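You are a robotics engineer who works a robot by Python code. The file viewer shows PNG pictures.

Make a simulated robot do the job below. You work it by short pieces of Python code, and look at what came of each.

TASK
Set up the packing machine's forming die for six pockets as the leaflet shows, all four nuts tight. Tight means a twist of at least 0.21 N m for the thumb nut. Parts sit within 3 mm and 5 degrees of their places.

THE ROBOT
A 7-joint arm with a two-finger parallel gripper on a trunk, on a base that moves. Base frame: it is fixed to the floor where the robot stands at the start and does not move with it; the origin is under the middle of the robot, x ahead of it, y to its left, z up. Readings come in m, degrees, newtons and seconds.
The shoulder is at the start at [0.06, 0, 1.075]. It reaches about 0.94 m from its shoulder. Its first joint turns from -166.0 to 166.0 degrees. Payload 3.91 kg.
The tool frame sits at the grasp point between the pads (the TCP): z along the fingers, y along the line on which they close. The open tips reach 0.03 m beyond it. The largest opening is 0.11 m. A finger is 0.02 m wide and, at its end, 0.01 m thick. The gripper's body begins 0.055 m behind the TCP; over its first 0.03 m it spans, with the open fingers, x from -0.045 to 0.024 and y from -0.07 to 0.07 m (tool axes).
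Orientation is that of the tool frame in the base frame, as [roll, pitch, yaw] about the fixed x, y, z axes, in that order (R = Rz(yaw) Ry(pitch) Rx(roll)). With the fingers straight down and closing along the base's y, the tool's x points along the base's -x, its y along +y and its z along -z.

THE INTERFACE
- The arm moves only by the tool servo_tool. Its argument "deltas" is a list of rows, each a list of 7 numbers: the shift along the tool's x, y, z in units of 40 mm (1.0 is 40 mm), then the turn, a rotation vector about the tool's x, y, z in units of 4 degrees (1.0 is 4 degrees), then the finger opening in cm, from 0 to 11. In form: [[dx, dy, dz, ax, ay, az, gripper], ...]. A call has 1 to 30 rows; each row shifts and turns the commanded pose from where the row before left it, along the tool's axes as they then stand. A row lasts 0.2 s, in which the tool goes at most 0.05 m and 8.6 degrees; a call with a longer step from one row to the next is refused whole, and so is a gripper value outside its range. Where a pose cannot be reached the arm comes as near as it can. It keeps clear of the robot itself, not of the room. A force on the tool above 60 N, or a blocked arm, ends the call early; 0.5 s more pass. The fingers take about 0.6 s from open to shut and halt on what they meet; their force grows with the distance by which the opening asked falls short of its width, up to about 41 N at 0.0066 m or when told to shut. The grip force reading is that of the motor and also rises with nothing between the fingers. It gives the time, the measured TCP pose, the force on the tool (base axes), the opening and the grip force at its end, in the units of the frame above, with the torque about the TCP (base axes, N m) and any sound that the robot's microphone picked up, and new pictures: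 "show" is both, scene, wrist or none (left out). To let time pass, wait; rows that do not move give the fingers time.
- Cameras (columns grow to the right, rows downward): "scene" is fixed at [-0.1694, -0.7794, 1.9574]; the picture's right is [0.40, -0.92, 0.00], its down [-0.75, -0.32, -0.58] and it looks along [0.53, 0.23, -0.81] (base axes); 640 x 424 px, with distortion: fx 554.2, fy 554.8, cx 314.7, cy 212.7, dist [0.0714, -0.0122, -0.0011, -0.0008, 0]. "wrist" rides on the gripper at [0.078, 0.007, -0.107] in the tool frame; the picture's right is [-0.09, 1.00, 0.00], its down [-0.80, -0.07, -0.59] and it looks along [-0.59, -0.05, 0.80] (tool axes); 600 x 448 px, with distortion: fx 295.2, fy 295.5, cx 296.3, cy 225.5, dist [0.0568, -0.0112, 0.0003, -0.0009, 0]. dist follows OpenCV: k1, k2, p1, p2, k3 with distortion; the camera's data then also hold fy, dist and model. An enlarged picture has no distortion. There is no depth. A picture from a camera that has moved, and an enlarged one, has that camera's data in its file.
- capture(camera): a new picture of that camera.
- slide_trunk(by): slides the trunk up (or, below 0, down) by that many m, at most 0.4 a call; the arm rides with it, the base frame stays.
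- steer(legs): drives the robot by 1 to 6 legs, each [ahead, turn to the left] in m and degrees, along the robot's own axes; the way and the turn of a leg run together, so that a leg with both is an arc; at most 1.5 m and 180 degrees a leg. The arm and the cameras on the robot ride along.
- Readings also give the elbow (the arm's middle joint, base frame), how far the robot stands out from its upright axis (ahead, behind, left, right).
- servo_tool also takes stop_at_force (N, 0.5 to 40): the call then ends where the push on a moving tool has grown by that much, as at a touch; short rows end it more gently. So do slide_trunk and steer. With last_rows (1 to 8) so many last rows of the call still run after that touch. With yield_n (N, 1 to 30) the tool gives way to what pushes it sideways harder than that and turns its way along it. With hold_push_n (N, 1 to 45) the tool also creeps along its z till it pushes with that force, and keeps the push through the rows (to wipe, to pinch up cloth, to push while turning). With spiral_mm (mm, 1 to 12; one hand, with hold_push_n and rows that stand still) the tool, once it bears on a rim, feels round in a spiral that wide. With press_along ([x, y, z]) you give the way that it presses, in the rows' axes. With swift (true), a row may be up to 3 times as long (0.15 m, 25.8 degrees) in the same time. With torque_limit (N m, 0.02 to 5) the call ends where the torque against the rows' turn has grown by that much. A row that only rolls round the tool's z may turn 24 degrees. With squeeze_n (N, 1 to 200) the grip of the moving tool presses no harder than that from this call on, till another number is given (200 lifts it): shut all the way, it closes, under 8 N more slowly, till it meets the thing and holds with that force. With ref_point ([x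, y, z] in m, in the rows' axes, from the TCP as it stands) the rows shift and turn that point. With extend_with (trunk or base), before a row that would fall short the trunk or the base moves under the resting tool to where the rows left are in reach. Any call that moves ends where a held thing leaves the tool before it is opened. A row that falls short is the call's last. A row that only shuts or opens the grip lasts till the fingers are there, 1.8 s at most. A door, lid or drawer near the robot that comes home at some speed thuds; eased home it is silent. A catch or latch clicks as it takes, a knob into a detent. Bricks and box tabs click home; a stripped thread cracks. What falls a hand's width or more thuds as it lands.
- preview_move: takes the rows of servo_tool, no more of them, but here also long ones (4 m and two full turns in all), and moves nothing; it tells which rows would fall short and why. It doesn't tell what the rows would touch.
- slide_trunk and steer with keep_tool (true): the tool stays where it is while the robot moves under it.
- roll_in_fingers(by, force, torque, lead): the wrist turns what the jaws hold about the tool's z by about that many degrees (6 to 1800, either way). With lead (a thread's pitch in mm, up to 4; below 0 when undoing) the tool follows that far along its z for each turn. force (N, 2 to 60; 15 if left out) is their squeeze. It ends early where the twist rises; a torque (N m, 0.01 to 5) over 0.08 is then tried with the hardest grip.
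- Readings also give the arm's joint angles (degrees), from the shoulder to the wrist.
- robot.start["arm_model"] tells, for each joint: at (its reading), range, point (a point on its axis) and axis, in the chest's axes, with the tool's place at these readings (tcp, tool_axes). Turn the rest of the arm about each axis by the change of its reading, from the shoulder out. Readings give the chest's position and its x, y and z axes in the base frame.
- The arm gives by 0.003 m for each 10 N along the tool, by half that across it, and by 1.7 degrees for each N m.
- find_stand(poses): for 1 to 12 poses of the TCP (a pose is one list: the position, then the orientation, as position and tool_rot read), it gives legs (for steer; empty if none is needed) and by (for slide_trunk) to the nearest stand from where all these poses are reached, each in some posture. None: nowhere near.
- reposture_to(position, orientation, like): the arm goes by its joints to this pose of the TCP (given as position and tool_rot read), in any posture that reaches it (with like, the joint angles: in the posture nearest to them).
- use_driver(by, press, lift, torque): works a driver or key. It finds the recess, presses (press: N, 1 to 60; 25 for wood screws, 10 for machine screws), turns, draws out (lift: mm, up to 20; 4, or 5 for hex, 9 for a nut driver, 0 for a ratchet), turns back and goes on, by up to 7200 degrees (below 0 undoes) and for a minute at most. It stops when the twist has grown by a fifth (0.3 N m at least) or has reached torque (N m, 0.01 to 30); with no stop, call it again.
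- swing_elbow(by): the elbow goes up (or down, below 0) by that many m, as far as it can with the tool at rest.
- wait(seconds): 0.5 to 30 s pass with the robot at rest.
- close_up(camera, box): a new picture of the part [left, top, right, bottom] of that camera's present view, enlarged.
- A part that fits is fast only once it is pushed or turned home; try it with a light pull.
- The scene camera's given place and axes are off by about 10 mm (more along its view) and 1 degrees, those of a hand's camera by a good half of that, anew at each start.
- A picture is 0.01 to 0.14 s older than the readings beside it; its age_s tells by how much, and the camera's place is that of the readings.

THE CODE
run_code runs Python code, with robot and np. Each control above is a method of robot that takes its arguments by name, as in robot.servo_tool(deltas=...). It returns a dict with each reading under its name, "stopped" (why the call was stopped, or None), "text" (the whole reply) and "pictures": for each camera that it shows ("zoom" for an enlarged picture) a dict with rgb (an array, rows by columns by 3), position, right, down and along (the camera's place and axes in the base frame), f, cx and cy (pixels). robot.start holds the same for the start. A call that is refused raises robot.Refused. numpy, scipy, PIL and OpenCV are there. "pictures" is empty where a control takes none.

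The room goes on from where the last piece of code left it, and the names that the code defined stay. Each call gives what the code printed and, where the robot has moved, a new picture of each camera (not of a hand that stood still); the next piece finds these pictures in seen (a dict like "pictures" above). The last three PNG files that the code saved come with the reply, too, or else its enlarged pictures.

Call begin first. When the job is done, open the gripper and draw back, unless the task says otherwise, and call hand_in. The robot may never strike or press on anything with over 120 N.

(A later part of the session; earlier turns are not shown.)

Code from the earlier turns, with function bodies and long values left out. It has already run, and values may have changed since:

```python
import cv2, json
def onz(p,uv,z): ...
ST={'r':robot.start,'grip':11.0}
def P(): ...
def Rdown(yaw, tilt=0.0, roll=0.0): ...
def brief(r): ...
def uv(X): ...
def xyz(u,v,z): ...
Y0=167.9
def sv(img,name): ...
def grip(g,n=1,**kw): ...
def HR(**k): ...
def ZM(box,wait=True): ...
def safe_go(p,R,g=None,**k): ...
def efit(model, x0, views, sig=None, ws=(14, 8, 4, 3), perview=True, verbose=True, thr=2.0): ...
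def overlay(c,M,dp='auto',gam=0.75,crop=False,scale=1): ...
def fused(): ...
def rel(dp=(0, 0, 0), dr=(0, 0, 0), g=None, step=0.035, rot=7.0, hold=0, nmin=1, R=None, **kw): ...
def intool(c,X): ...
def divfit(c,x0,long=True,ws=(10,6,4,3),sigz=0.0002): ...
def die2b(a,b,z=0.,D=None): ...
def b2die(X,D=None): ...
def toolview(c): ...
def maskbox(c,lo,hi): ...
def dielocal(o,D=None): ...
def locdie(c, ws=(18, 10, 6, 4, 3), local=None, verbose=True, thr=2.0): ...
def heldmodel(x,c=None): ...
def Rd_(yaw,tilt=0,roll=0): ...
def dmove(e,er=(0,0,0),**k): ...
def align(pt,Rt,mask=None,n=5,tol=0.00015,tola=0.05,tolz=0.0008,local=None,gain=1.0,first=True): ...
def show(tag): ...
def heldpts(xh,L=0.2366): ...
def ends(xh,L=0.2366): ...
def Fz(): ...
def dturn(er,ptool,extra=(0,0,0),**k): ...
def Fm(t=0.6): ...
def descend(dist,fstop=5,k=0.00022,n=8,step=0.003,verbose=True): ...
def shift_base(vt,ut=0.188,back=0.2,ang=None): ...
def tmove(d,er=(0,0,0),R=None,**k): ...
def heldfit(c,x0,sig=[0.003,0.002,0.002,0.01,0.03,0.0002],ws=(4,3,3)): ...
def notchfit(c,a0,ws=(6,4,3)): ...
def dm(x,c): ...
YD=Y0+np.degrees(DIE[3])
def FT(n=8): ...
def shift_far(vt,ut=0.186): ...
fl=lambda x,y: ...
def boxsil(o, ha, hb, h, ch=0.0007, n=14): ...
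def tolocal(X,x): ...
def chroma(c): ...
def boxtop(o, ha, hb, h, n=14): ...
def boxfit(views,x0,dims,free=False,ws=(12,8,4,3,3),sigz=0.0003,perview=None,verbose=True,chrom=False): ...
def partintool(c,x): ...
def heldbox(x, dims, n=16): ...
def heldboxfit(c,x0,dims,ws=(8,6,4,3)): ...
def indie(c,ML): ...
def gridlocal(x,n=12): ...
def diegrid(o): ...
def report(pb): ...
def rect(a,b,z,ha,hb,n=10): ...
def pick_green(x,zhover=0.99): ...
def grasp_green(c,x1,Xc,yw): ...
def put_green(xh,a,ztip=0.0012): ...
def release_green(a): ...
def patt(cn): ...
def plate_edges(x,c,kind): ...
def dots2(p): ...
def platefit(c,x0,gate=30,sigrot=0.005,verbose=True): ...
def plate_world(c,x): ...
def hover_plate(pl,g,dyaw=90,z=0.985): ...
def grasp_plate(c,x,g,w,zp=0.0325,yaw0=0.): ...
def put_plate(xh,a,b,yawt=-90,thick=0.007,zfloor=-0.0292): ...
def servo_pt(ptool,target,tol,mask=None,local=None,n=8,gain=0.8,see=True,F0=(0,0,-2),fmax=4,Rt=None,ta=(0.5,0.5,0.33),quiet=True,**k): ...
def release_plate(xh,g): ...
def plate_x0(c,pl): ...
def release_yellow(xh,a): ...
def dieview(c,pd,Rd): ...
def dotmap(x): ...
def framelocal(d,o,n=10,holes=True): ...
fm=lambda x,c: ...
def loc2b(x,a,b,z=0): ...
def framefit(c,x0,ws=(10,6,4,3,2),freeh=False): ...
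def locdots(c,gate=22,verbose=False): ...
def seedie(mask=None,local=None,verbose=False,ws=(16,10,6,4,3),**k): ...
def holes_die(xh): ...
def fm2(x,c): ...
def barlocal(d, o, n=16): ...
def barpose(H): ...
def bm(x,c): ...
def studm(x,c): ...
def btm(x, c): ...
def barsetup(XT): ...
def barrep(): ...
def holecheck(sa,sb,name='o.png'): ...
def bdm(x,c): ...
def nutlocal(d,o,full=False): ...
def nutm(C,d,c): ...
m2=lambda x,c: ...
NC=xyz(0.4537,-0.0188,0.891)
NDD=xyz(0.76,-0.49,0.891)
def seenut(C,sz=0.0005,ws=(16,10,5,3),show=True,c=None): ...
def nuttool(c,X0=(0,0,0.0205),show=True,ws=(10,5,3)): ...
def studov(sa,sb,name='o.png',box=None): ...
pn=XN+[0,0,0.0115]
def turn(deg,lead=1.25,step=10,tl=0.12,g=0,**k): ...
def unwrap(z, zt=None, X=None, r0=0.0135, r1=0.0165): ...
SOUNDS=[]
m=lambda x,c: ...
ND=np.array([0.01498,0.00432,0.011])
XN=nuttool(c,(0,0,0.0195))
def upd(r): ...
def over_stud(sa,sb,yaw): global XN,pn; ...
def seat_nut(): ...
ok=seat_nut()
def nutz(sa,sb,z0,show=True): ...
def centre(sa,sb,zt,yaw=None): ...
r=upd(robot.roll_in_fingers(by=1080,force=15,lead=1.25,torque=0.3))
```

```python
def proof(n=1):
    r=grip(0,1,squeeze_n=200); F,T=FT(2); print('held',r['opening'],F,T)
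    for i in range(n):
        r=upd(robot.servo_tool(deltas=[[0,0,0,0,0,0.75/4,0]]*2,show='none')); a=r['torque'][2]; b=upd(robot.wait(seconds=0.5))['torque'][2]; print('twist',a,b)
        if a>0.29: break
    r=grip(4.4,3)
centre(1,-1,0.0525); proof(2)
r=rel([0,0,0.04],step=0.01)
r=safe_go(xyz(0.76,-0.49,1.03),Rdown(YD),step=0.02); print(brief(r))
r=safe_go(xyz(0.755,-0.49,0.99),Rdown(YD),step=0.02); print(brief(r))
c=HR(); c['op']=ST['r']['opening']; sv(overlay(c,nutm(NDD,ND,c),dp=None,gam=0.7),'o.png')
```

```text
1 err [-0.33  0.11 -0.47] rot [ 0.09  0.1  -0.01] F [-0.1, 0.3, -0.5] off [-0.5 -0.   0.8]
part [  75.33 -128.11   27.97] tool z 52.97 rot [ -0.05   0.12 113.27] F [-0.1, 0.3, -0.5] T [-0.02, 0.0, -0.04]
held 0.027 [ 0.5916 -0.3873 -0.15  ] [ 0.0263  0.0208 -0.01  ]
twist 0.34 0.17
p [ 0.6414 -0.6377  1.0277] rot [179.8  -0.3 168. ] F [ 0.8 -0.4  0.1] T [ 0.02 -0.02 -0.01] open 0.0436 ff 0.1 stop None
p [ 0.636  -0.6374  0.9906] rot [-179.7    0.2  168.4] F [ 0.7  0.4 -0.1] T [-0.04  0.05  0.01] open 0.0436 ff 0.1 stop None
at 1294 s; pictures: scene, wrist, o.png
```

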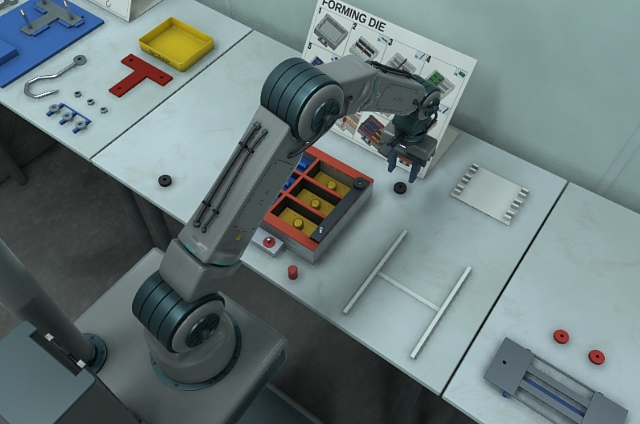

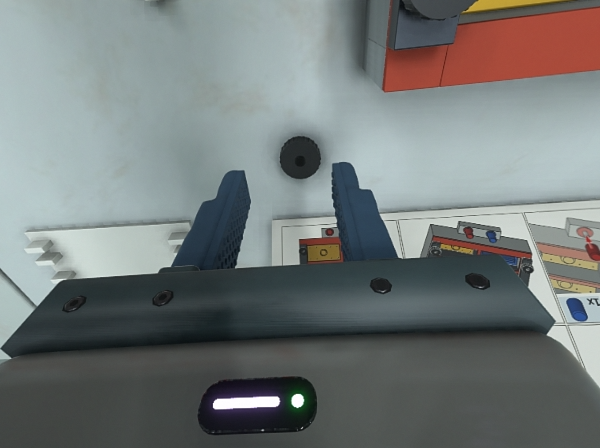

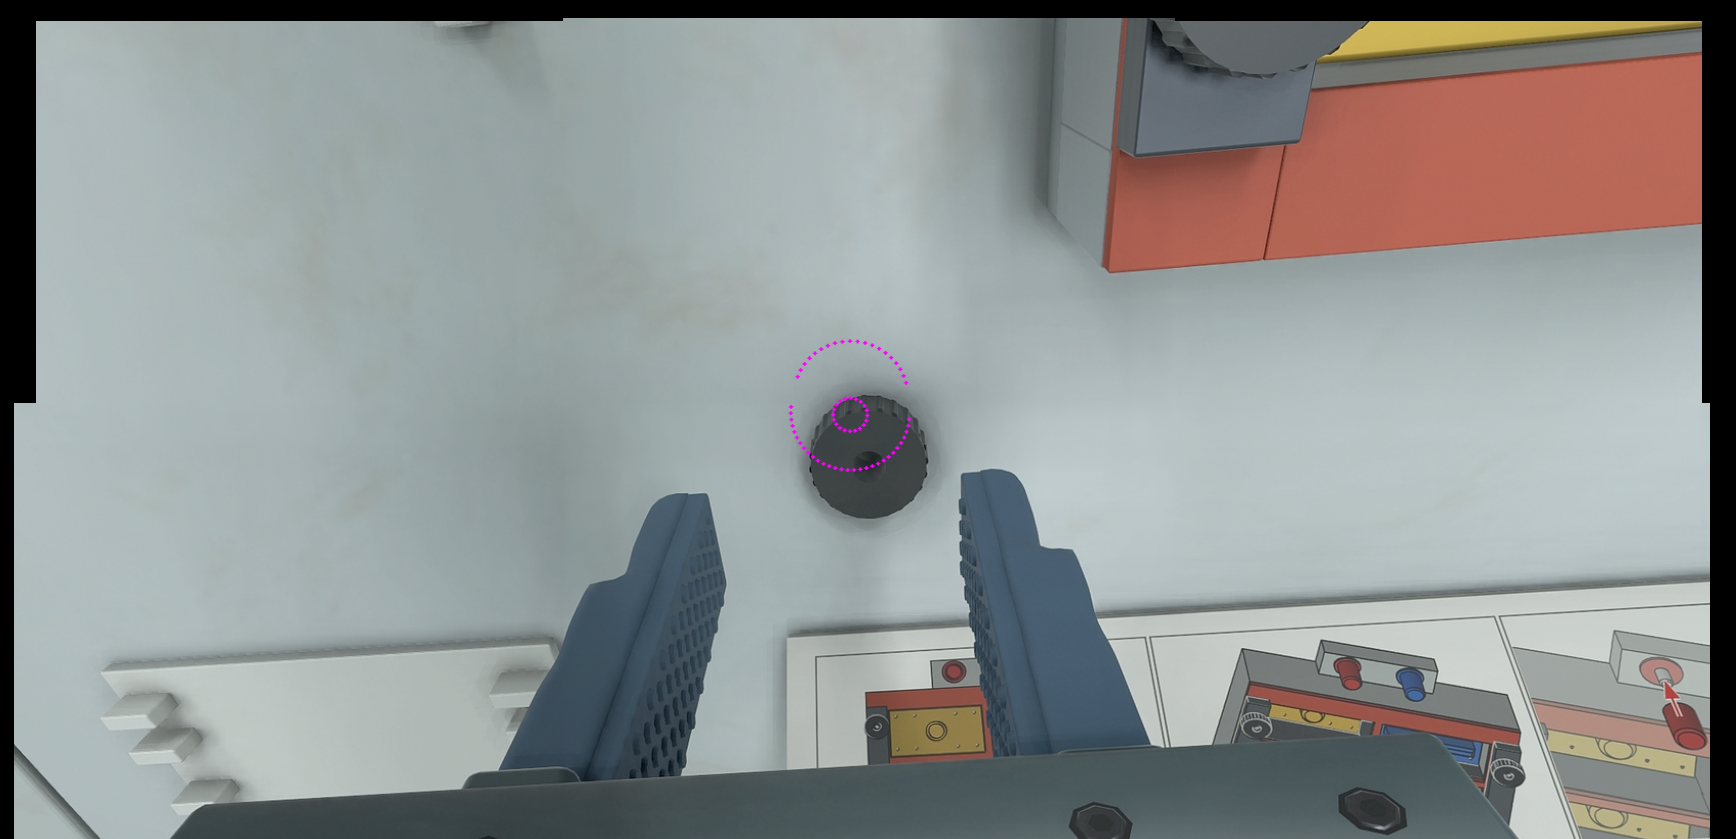

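```python
def pick_nut(C,c=None):
    global XN
    C,Xt,c=seenut(C,c=c,show=False)
    r=tmove([Xt[0],Xt[1],Xt[2]-0.042],R=c['R'],step=0.005,stop_at_force=3); print(brief(r)); assert not r['stopped']
    C,Xt,c=seenut(C,show=False); assert abs(Xt[:2]).max()<0.004
    r=tmove([Xt[0],Xt[1],Xt[2]-0.027],R=c['R'],step=0.005,stop_at_force=3); assert not r['stopped']
    r=rel([0,0,-0.014],step=0.002,stop_at_force=3); print(brief(r)); assert r['stopped'] and 0.906<P()[2]<0.912
    r=rel([0,0,0.002])
    C,Xt,c=seenut(C,sz=0.002,show=False)
    if abs(Xt[0])>0.0008: tmove([Xt[0],Xt[1],0],R=c['R'])
    r=grip(0,1,squeeze_n=200); r=upd(robot.wait(seconds=0.5)); print(brief(r))
    r=rel([0,0,0.01],step=0.004); r=rel([0,0,1.03-P()[2]],step=0.02); r=upd(robot.wait(seconds=0.5)); print(brief(r))
    c=HR(); c['op']=ST['r']['opening']; XN=nuttool(c,(0,0,0.0195))
C=onz(c,[[869,466]],0.892)[0]; print(uv(C))
pick_nut(C,c)
```

```text
[[ 0.7738 -0.4861  0.892 ]]
fit [(70, 70, 0.24, 0.87)]
 nut uv [ 0.7735 -0.4863  0.893 ] tool [-18.09   4.45  97.8 ]
p [ 0.654  -0.6359  0.9341] rot [-179.7    0.2  168.4] F [ 0.1 -0.1  0.3] T [ 0.01  0.03 -0.02] open 0.0436 ff 0.1 stop None
fit [(69, 70, 0.3, 0.83)]
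 nut uv [ 0.7734 -0.4852  0.8928] tool [-0.12  0.78 42.25]
p [ 0.6539 -0.635   0.9106] rot [-179.8    0.2  168.4] F [-0.3 -0.4  0.8] T [ 0.02 -0.02  0.03] open 0.0436 ff 0.0 stop stopped in row 7: the force on the tool changed by as much as was asked; the commanded pose now lies on the row's line, as far along as the tool got
fit [(69, 70, 0.35, 0.83)]
 nut uv [ 0.7729 -0.4855  0.8934] tool [-0.16 -1.19 19.35]
p [ 0.6547 -0.6349  0.912 ] rot [-179.7    0.2  168.4] F [ 0.6 -0.1 -0.3] T [ 0.01 -0.02  0.02] open 0.0277 ff 41.6 stop None
p [ 0.6538 -0.6361  1.0318] rot [-179.7    0.2  168.4] F [-0.9  0.3 -0.4] T [0.01 0.01 0.  ] open 0.0277 ff 40.9 stop None
fit [(54, 70, 0.16, 0.94)]
 nut in tool [-0.19 -0.   19.05]
at 1306 s; pictures: scene, wrist, o.png
```

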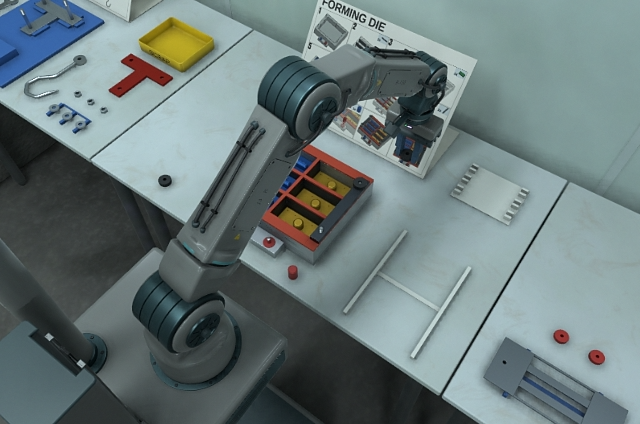

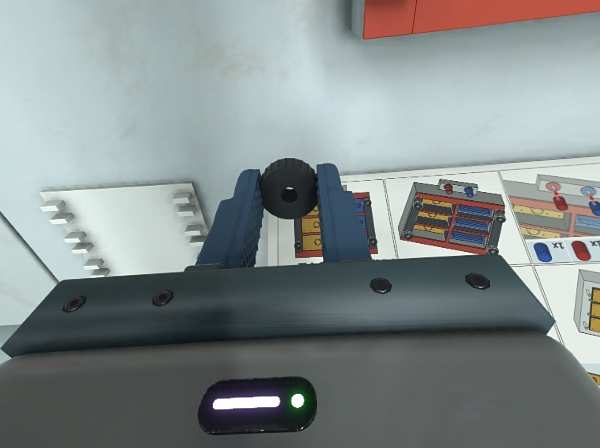

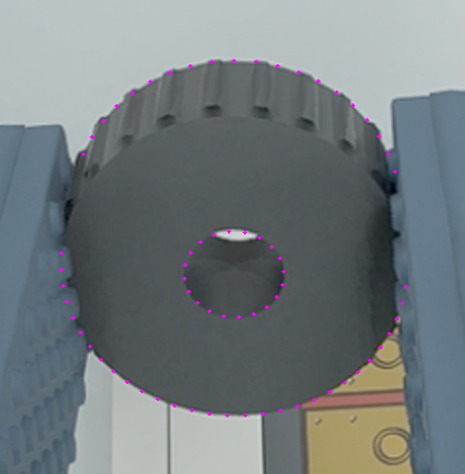

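```python
z=ZM([370,160,600,290]); sv(cv2.resize(z['rgb'][::-1,::-1],None,fx=2,fy=2,interpolation=cv2.INTER_CUBIC),'leaf.png')
r=safe_go(xyz(0.68,-0.45,1.035),Rdown(YD),step=0.02)
over_stud(1,1,0)
```

```text
[190.0, -240.0] [-23.2, 33.8, 0.9, 94.4, -0.1, 52.0, 23.9]
 dots (14, 0.05) off [0.17 0.54 0.18] [-0.02 -0.01  0.05] tool [ 76.02 129.06  74.52] [-179.98   -0.   -179.85]
fit [(54, 70, 0.12, 0.93)]
 nut in tool [-0.07 -0.   18.89]
0 err [ -1.1   -1.05 -12.13] rot [ 0.02 -0.   -0.15] F [0.2, -0.2, -0.6] off [0.2 0.5 0.2]
1 err [ 0.3  -0.44  1.09] rot [ 0.01  0.02 -0.14] F [-1.1, -0.2, -0.4] off [ 0.7  0.1 -0.8]
2 err [ 0.2  -0.62  0.23] rot [ 0.01  0.   -0.14] F [0.4, -0.9, -0.3] off [ 0.2 -0.1 -1.2]
3 err [0.33 0.63 0.44] rot [ 0.02 -0.01 -0.14] F [0.5, 0.8, 0.5] off [-0.3 -0.1 -0.4]
4 err [0.35 0.63 0.46] rot [ 0.02 -0.02 -0.14] F [0.1, -0.6, 0.0] off [-0.2 -0.  -0.5]
5 err [-0.51 -0.12 -0.32] rot [ 0.02  0.01 -0.15] F [-0.3, -0.4, 0.2] off [ 0.4 -0.1  1.3]
6 err [ 0.01 -1.24 -0.19] rot [ 0.03  0.02 -0.16] F [0.3, -1.0, -0.8] off [ 0.2 -0.8  0.2]
7 err [0.15 0.1  0.01] rot [ 0.02  0.02 -0.14] F [-0.5, -0.2, 0.0] off [ 1.6 -0.9  1. ]
part [ 74.85 127.9   31.49] tool z 62.38 rot [   0.02    0.02 -179.86] F [-0.5, -0.2, 0.0] T [-0.02, -0.06, 0.04]
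at 1320 s; pictures: scene, wrist, leaf.png, o.png
```

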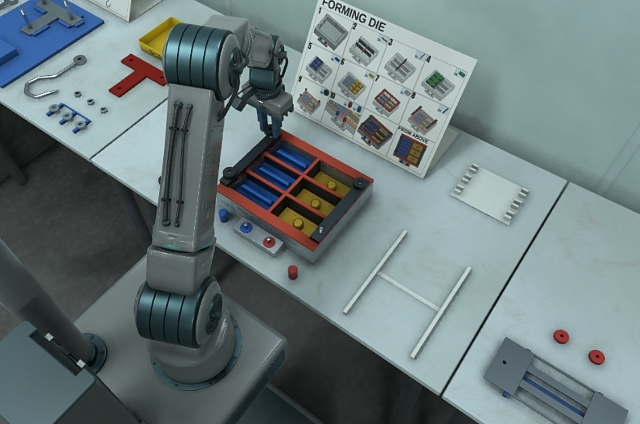

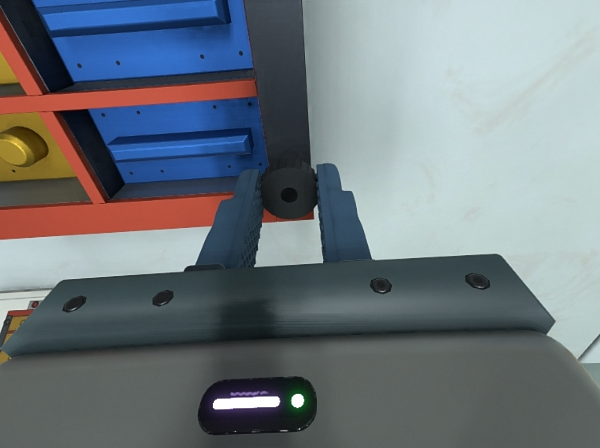

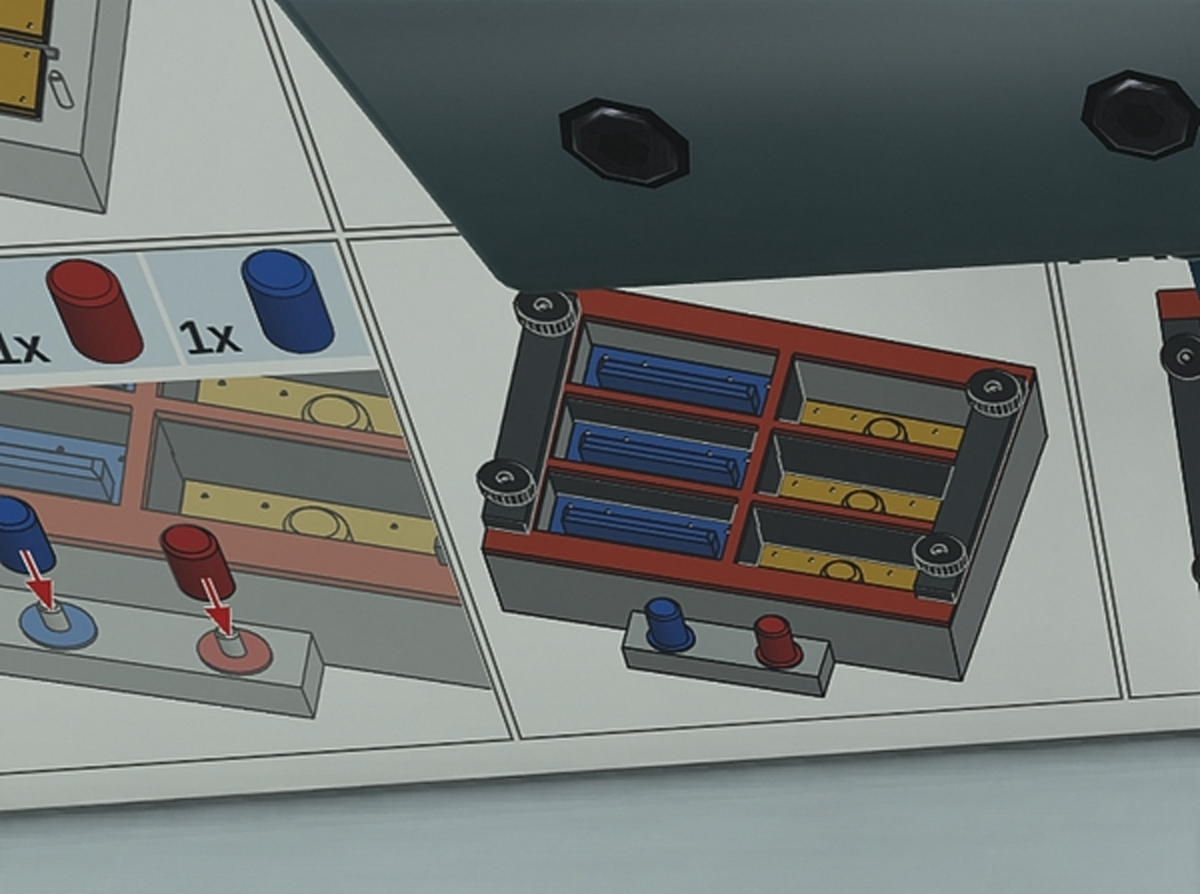

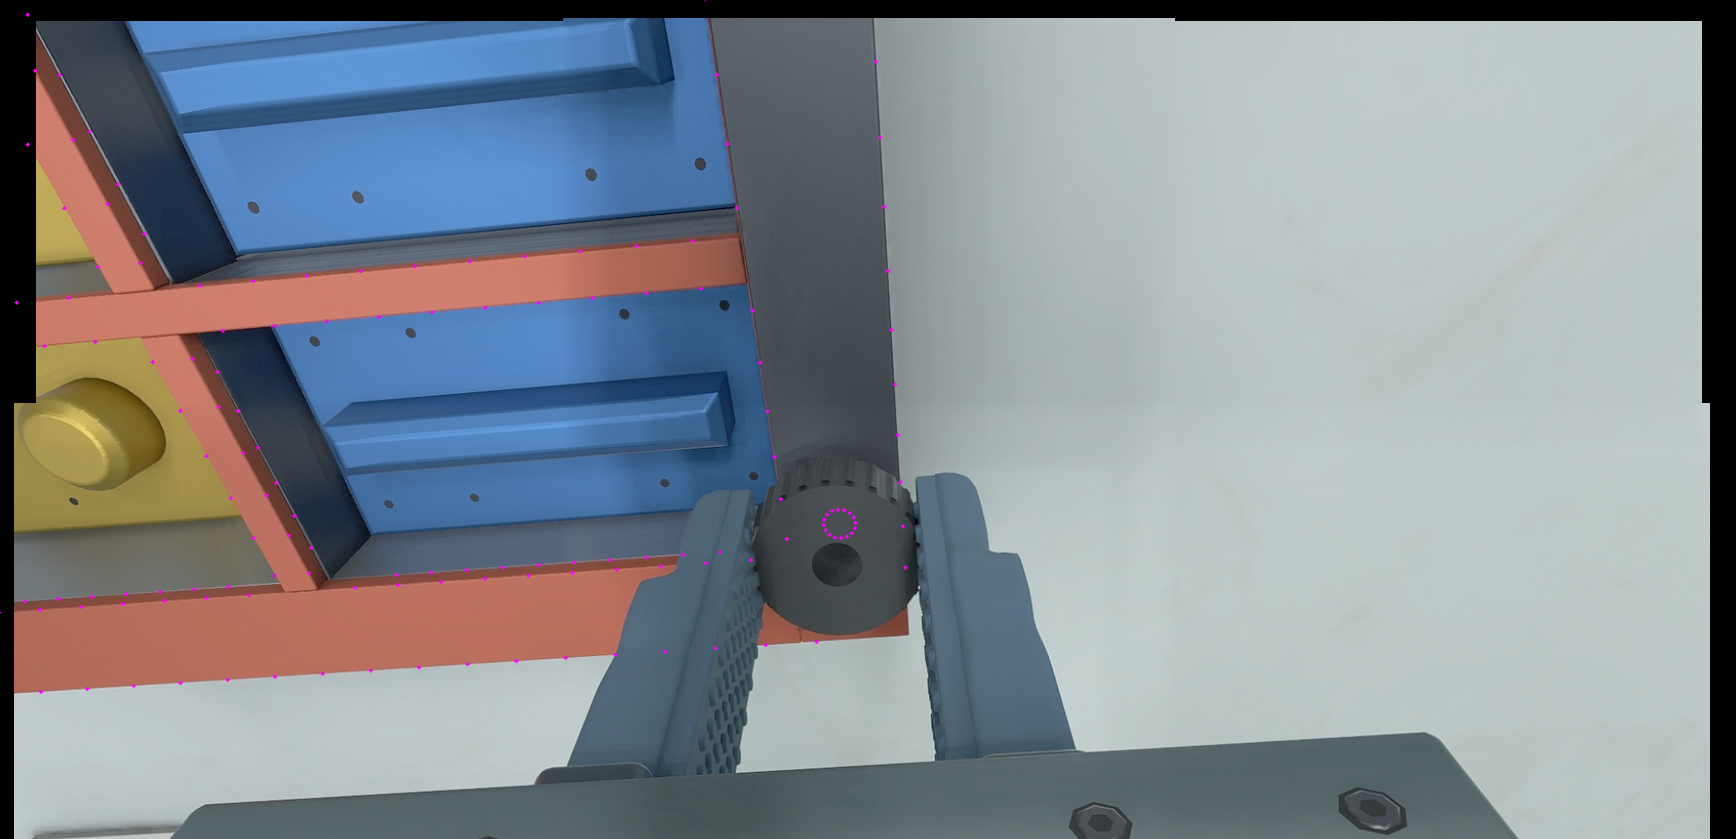

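```python
def start_nut(sa,sb):
    ok=seat_nut(); print(ok)
    assert ok
    r=turn(90,ref_point=[float(XN[0]),float(XN[1]),0.025]); print(brief(r)); print(FT(2)); assert not r['stopped']
    r=grip(4.4,3)
    r=upd(robot.servo_tool(deltas=[[0,0,-0.002/0.04/9,0,0,-10/4,4.4]]*9,show='none'))
    centre(sa,sb,0.0565); x=nutz(sa,sb,0.035)
    r=upd(robot.roll_in_fingers(by=720,force=15,lead=1.25)); print(brief(r),r['fingers rolled'],r['strokes']); ST['grip']=4.4
    seedie(None,'dots',True); x=nutz(sa,sb,0.0325)
start_nut(1,1)
```

```text
p [ 0.6228 -0.3097  0.9916] rot [-180.    -0.1  168.2] F [-1.4  2.1 -0.3] T [0.04 0.05 0.03] open 0.0277 ff 40.9 stop stopped in row 11: the force on the tool changed by as much as was asked; the commanded pose now lies on the row's line, as far along as the tool got
part [ 75.07 127.95  23.85] tool z 54.74 rot [  -0.08   -0.09 -179.84] F [-1.2, 2.2, 1.0] T [0.07, 0.02, 0.0]
[-1.8567  1.5533  0.9   ] [ 0.0387  0.0592 -0.03  ]
p [ 0.6228 -0.3097  0.9916] rot [-180.    -0.1  168.2] F [-0.8 -0.9  0.7] T [ 0.03 -0.01 -0.01] open 0.0277 ff 41.2 stop stopped in row 5: the force on the tool changed by as much as was asked; the commanded pose now lies on the row's line, as far along as the tool got
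part [ 75.08 127.96  23.85] tool z 54.74 rot [  -0.03   -0.04 -179.89] F [-0.1, -0.5, 0.6] T [0.0, 0.03, -0.01]
(array([ 0.6397, -1.4328,  0.8333]), array([ 0.0298,  0.0369, -0.0133]))
True
p [ 0.6228 -0.3097  0.9913] rot [-180.     0.    78.3] F [-0.4 -0.3  0.7] T [ 0.   -0.01 -0.01] open 0.0277 ff 41.2 stop None
(array([ 0.504 , -0.4566, -0.55  ]), array([-0.0255, -0.0002, -0.03  ]))
1 err [0.05 0.38 0.43] rot [ 0.36 -0.13  0.03] F [0.2, 0.1, -0.3] off [0.6 0.1 0.2]
part [ 74.95 127.62  31.07] tool z 56.07 rot [   0.36   -0.13 -179.94] F [0.2, 0.1, -0.3] T [-0.01, 0.0, 0.02]
fit [(70, 70, 0.31, 0.91)]
 nut top [ 74.97 127.95  35.5 ]
p [ 0.6223 -0.3104  0.9909] rot [-179.3    0.   167.6] F [-0.2 -0.1 -0.2] T [-0.01  0.   -0.03] open 0.0444 ff 0.1 stop None 720.0 6
 dots (12, 0.05) off [ 0.15 -0.56  0.35] [ 0.02 -0.   -0.05] tool [ 75.23 128.38  53.09] [-179.36    0.04  179.36]
fit [(69, 70, 0.33, 0.78)]
 nut top [ 74.96 127.93  33.04]
at 1386 s; pictures: scene, wrist, o.png
```

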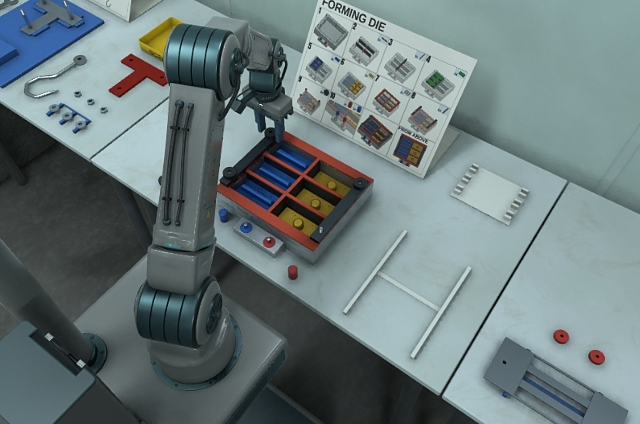

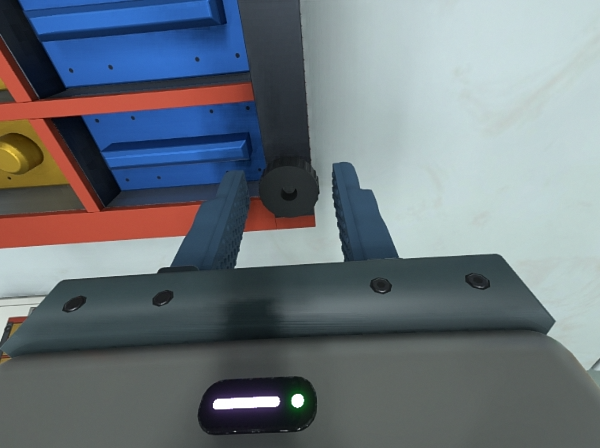

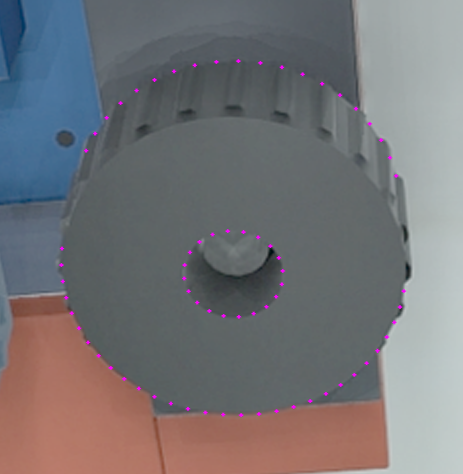

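```python
def finish_nut(sa,sb):
    centre(sa,sb,0.0548)
    r=upd(robot.roll_in_fingers(by=1080,force=15,lead=1.25,torque=0.3)); print(brief(r),r['fingers rolled'],r['strokes']); ST['grip']=4.4
    seedie(None,'dots',True); x=nutz(sa,sb,0.0305)
    assert r['stopped'] and x[2]<0.0315
    centre(sa,sb,0.0525); proof(2)
finish_nut(1,1)
```

```text
1 err [ 0.43  0.42 -0.18] rot [-0.04  0.14  0.01] F [0.2, -0.3, -1.0] off [ 0.7 -0.4 -0.1]
part [ 74.57 127.58  29.98] tool z 54.98 rot [ -0.04   0.14 179.34] F [0.2, -0.3, -1.0] T [0.01, 0.03, -0.01]
p [ 0.6216 -0.3102  0.9901] rot [-179.7   -0.7   41.1] F [0.5 0.2 0.4] T [ 0.01 -0.01 -0.06] open 0.0422 ff 0.1 stop the twist at the wrist rose to the torque asked for 661.0 6
Traceback (most recent call last):
  File "code161", line 7, in <module>
    finish_nut(1,1)
    ~~~~~~~~~~^^^^^
  File "code161", line 4, in finish_nut
    seedie(None,'dots',True); x=nutz(sa,sb,0.0305)
    ~~~~~~^^^^^^^^^^^^^^^^^^
  File "code107", line 17, in seedie
    c=HR(**k); c['op']=ST['r']['opening']; pd,Rd=locdots(c,verbose=verbose); ST['c']=ST['c0']=c; ST['pd']=pd; ST['Rd']=Rd; ST['v']=dieview(c,pd,Rd); return pd,Rd
                                                 ~~~~~~~^^^^^^^^^^^^^^^^^^^
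AssertionError: ('few dots', np.int64(2))
at 1436 s; pictures: scene, wrist, 3390_zoom.png, 3391_zoom.png, 3392_zoom.png
```

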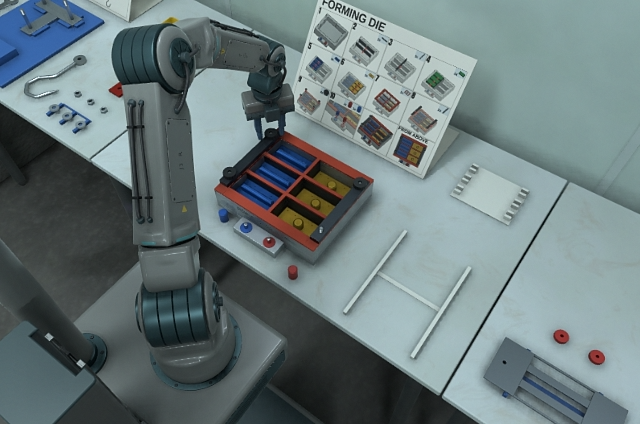

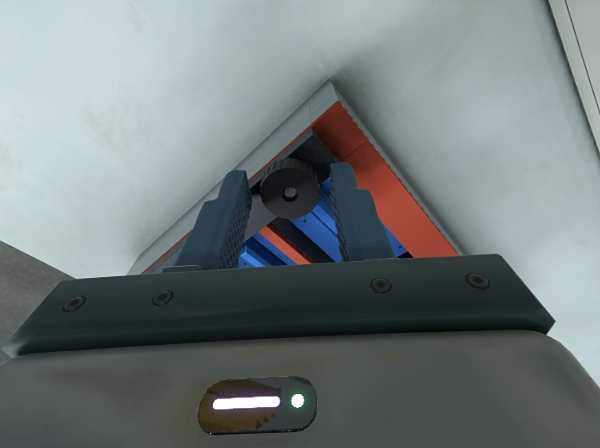

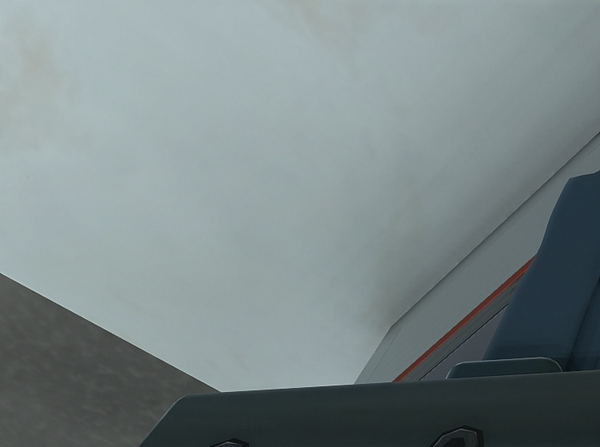

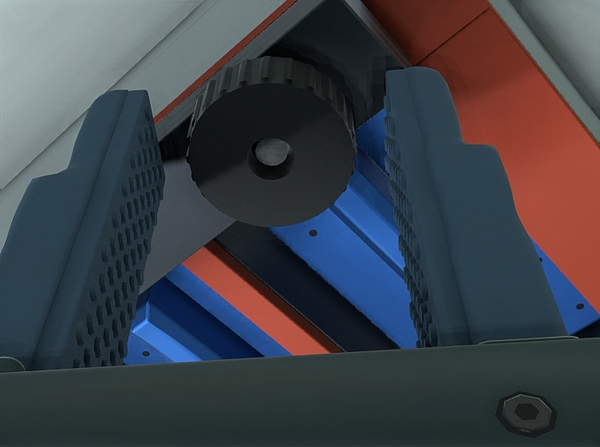

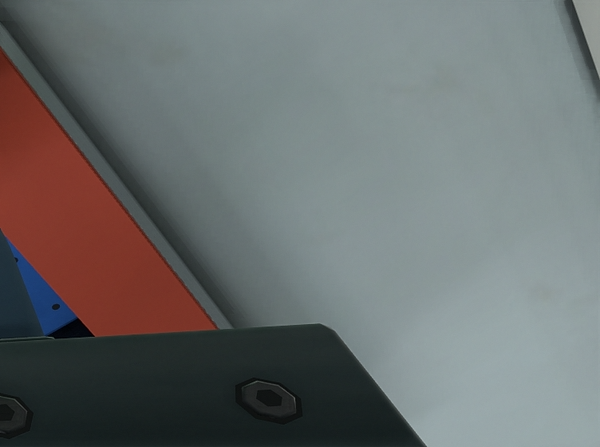

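```python
def turnback(yaw):
    d=((YD+yaw)-ST['r']['tool_rot'][2]+90)%360-90
    n=max(1,int(np.ceil(abs(d)/10)))
    return upd(robot.servo_tool(deltas=[[0,0,-0.001/0.04/n,0,0,-d/n/4,4.4]]*n,show='none'))
r=turnback(0); print(brief(r))
centre(1,1,0.0525); x=nutz(1,1,0.0305); proof(2)
r=rel([0,0,0.045],step=0.01)
r=safe_go(xyz(0.4537,-0.0188,1.03),Rdown(Y0),step=0.025)
r=safe_go(xyz(0.4537,-0.0188,0.98),Rdown(Y0),step=0.02); print(brief(r))
C,Xt,c=seenut(NC)
```

```text
p [ 0.623  -0.3105  0.9922] rot [179.4   0.1 168.4] F [-0.4  0.4  0.2] T [0.01 0.   0.01] open 0.0444 ff 0.1 stop None
1 err [ 0.11 -0.27  0.59] rot [-0.21  0.37  0.02] F [-0.5, 0.6, 0.2] off [ 0.  -0.6  0.1]
part [ 74.89 128.27  26.91] tool z 51.91 rot [ -0.21   0.37 179.91] F [-0.5, 0.6, 0.2] T [0.02, 0.02, -0.06]
fit [(68, 70, 0.28, 0.81)]
 nut top [ 75.   127.96  30.71]
held 0.0281 [-0.5115 -0.9751  0.3   ] [-0.04   -0.0288  0.025 ]
twist 0.39 0.2
p [ 0.4401 -0.1128  0.9801] rot [-179.5   -0.2  167.9] F [-0.4  0.   0.2] T [-0.04 -0.01  0.01] open 0.0442 ff 0.0 stop None
fit [(70, 70, 0.2, 0.87)]
 nut uv [ 0.4541 -0.0161  0.8926] tool [-1.01  3.84 87.78]
at 1450 s; pictures: scene, wrist, o.png
```

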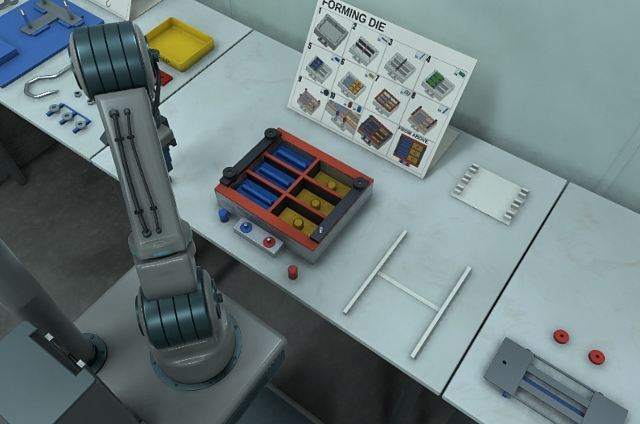

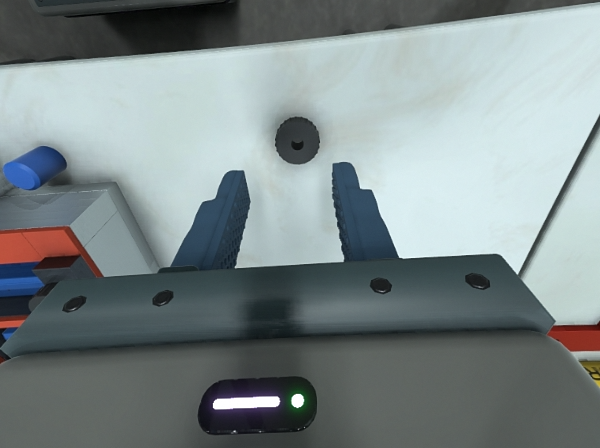

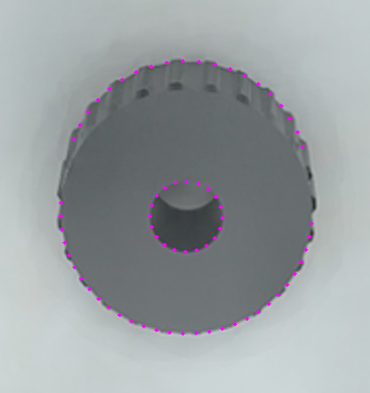

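```python
pick_nut(C,c)
r=safe_go(xyz(0.55,-0.20,1.035),Rdown(YD),step=0.025)
over_stud(-1,-1,0)
```

```text
fit [(70, 70, 0.26, 0.91)]
 nut uv [ 0.4539 -0.0161  0.8931] tool [-0.81  3.86 87.27]
p [ 0.443  -0.1089  0.9336] rot [-179.5   -0.4  168. ] F [ 0.3 -1.   0.6] T [ 0.   -0.03 -0.03] open 0.0442 ff 0.0 stop None
fit [(70, 70, 0.22, 0.9)]
 nut uv [ 0.4536 -0.0159  0.8931] tool [ 0.98 -0.73 40.85]
p [ 0.4408 -0.1091  0.9104] rot [-179.7   -0.3  167.9] F [-0.2 -0.7  1.2] T [0.02 0.01 0.01] open 0.0442 ff 0.0 stop stopped in row 7: the force on the tool changed by as much as was asked; the commanded pose now lies on the row's line, as far along as the tool got
fit [(70, 70, 0.21, 0.89)]
 nut uv [ 0.4547 -0.0157  0.8934] tool [ 0.64 -0.31 18.44]
p [ 0.4427 -0.1096  0.9119] rot [-179.6   -0.4  167.9] F [-0.8 -0.3 -0.2] T [-0.01 -0.01  0.  ] open 0.0272 ff 41.3 stop None
p [ 0.4405 -0.1097  1.0284] rot [-179.6   -0.4  167.9] F [-0.6 -0.4 -0.7] T [-0.01  0.03  0.05] open 0.0272 ff 40.6 stop None
fit [(52, 70, 0.21, 0.92)]
 nut in tool [ 0.07 -0.04 18.9 ]
[240.0, -230.0] [-1.1, 11.1, -7.8, 132.3, 2.8, 36.7, -9.1]
 dots (10, 0.04) off [-0.23 -0.47 -0.13] [ 0.06 -0.02  0.06] tool [ -75.62 -127.06   72.01] [179.92  -0.01 179.87]
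fit [(50, 70, 0.18, 0.96)]
 nut in tool [ 0.34 -0.03 18.44]
0 err [  0.96  -0.96 -10.08] rot [-0.08 -0.01  0.13] F [-0.4, -0.3, 0.3] off [-0.2 -0.5 -0.1]
1 err [ 0.31 -0.37 -0.  ] rot [-0.1  -0.01  0.12] F [0.1, -0.3, -0.9] off [-1.  -0.3  0.3]
part [ -75.31 -127.63   31.5 ] tool z 61.94 rot [ -0.1   -0.01 179.88] F [0.1, -0.3, -0.9] T [-0.02, 0.01, 0.01]
at 1470 s; pictures: scene, wrist, o.png
```

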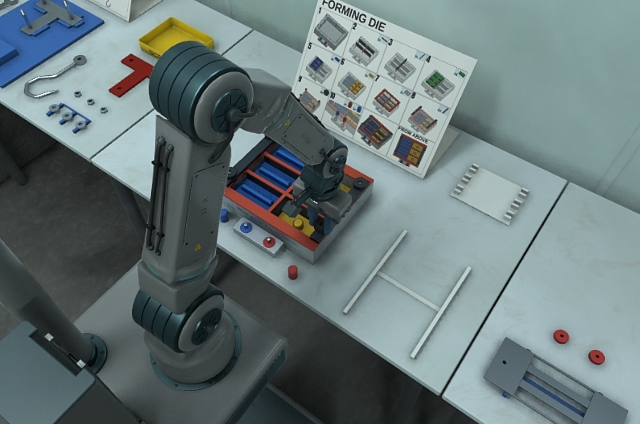

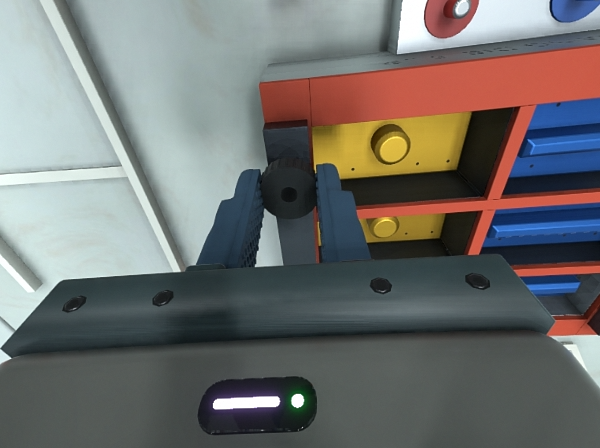

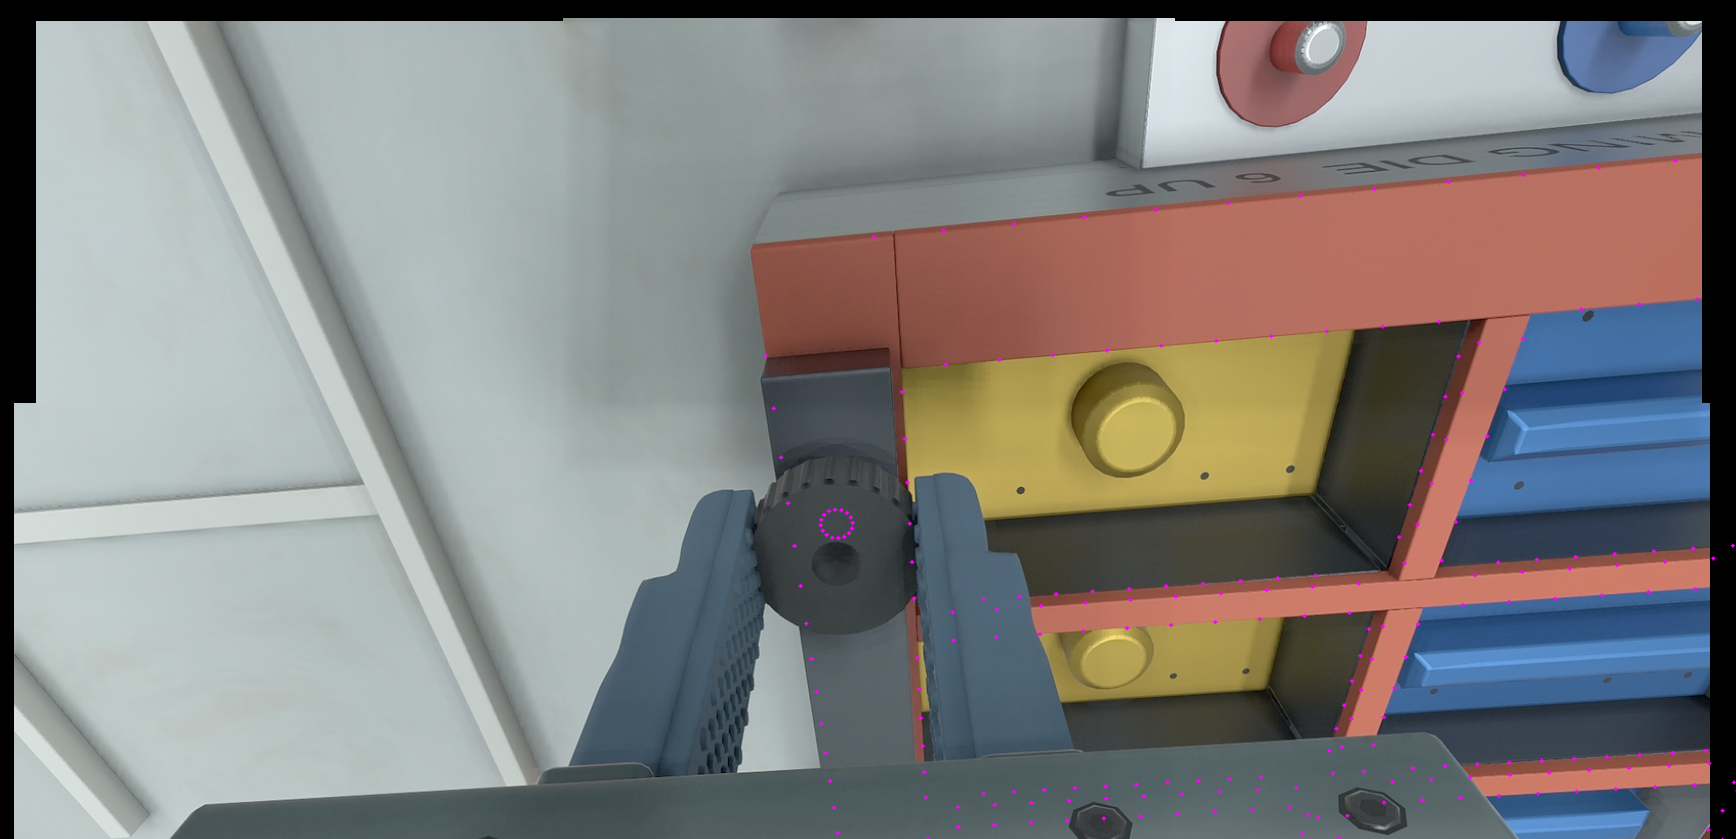

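```python
start_nut(-1,-1)
```

```text
p [ 0.4226 -0.53    0.9922] rot [-180.     0.   168.1] F [3.1 1.4 0. ] T [-0.07 -0.04  0.03] open 0.0269 ff 41.2 stop stopped in row 9: the force on the tool changed by as much as was asked; the commanded pose now lies on the row's line, as far along as the tool got
part [ -75.24 -127.94   23.96] tool z 54.39 rot [ -0.08   0.03 179.93] F [3.0, 1.6, 0.9] T [0.0, 0.05, 0.06]
[2.5078 1.8516 0.7   ] [-0.059   0.0217  0.0133]
p [ 0.4227 -0.53    0.9922] rot [-179.9   -0.1  168.1] F [0.2 0.1 1.4] T [-0.05  0.02  0.03] open 0.0269 ff 40.5 stop stopped in row 4: the force on the tool changed by as much as was asked; the commanded pose now lies on the row's line, as far along as the tool got
part [ -75.22 -127.95   23.97] tool z 54.4 rot [ -0.03  -0.1  179.9 ] F [1.0, -0.2, -0.2] T [-0.06, 0.08, 0.0]
(array([0.0706, 0.151 , 0.4   ]), array([-0.0869,  0.0738,  0.0267]))
True
p [ 0.4228 -0.53    0.9919] rot [-179.9   -0.3   78.2] F [-1.   3.2 -0.9] T [ 0.01 -0.04  0.02] open 0.0269 ff 41.0 stop None
(array([-2.1116,  1.5512, -3.1   ]), array([-0.0067, -0.0167, -0.02  ]))
3 err [ 0.16  0.48 -0.21] rot [ 0.04 -0.05  0.03] F [0.1, 0.2, 0.9] off [ 0.5 -0.2  0.2]
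part [ -75.16 -128.48   31.71] tool z 56.71 rot [  0.04  -0.05 179.97] F [0.1, 0.2, 0.9] T [0.01, 0.0, 0.02]
fit [(70, 70, 0.33, 0.87)]
 nut top [ -74.98 -127.89   35.53]
p [ 0.4217 -0.5298  0.9912] rot [-179.9   -0.2  -12.6] F [-0.9 -0.2 -0.4] T [ 0.01 -0.01  0.  ] open 0.0425 ff 0.1 stop None 720.0 5
 dots (8, 0.09) off [-1.03 -0.25 -0.44] [0.01 0.12 0.03] tool [ -74.62 -127.93   53.67] [-179.85   -0.13   -0.73]
fit [(69, 70, 0.29, 0.8)]
 nut top [ -74.8  -128.05   32.56]
at 1527 s; pictures: scene, wrist, o.png
```

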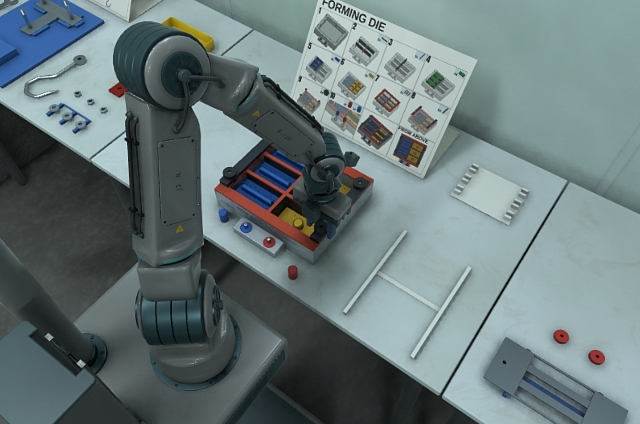

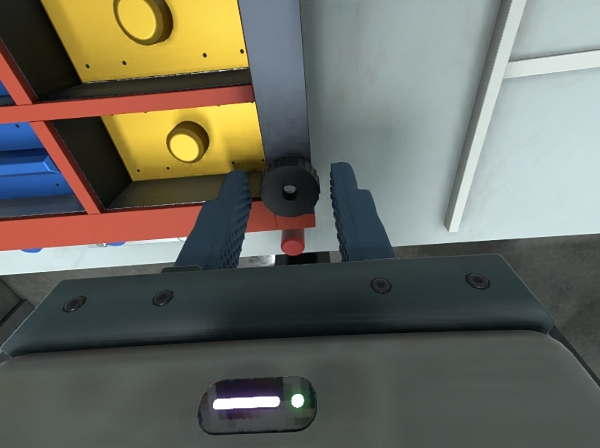

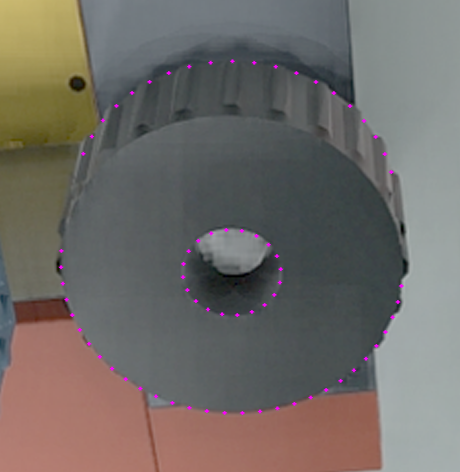

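```python
print(ST['r']['joint angles']); assert ST['r']['joint angles'][6]>100
r=turnback(0); print(brief(r), r['joint angles'])
centre(-1,-1,0.0545)
r=upd(robot.roll_in_fingers(by=1080,force=15,lead=1.25,torque=0.3)); print(brief(r),r['fingers rolled'],r['strokes'],r['joint angles']); ST['grip']=4.4
assert r['stopped']
d=r['joint angles'][6]+9; n=max(1,int(np.ceil(abs(d)/10)))
r=upd(robot.servo_tool(deltas=[[0,0,-0.001/0.04/n,0,0,-d/n/4,4.4]]*n,show='none')); print(brief(r))
centre(-1,-1,0.0525); x=nutz(-1,-1,0.0305); proof(2); print(SOUNDS)
```

```text
[-38.8, 23.7, -50.8, 134.5, 33.7, 34.6, 142.6]
p [ 0.4228 -0.5293  0.9936] rot [179.9   0.1 168.3] F [-0.5  0.3 -0.2] T [ 0.03 -0.01 -0.01] open 0.0444 ff 0.0 stop None [-1.0, 16.1, -7.5, 134.3, 4.4, 29.7, -10.2]
0 err [-0.21 -0.05 -0.53] rot [-0.05  0.18 -0.  ] F [0.4, 0.4, 0.2] off [-0.8 -0.1  0. ]
part [ -74.79 -127.95   30.03] tool z 55.03 rot [  -0.05    0.18 -179.96] F [0.4, 0.4, 0.2] T [0.01, -0.02, 0.03]
p [ 0.4236 -0.5303  0.99  ] rot [179.6  -1.2  83.8] F [ 0.6  0.  -1.4] T [ 0.   -0.05 -0.01] open 0.0424 ff 0.0 stop the twist at the wrist rose to the torque asked for 652.0 6 [-16.4, 17.9, -25.4, 134.4, 17.5, 30.3, 61.4]
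p [ 0.4225 -0.5304  0.991 ] rot [178.9   0.4 154.1] F [-0.2 -0.1 -0.8] T [-0.02 -0.02  0.01] open 0.0447 ff 0.1 stop None
1 err [-0.11 -0.11 -0.46] rot [-0.08  0.02  0.01] F [0.3, 1.1, -0.6] off [0.2 0.2 0.4]
part [ -74.89 -127.89   27.96] tool z 52.96 rot [ -0.08   0.01 165.86] F [0.3, 1.1, -0.6] T [-0.01, 0.0, -0.03]
fit [(69, 70, 0.29, 0.9)]
 nut top [ -74.96 -127.83   30.69]
held 0.0284 [0.6261 0.1818 0.55  ] [-0.0018 -0.0157  0.    ]
twist 0.35 0.15
[(1136.8, {'stopped in row 7': "the force on the tool changed by as much as was asked; the commanded pose now lies on the row's line, as far along as the tool got"})]
at 1585 s; pictures: scene, wrist, o.png
```

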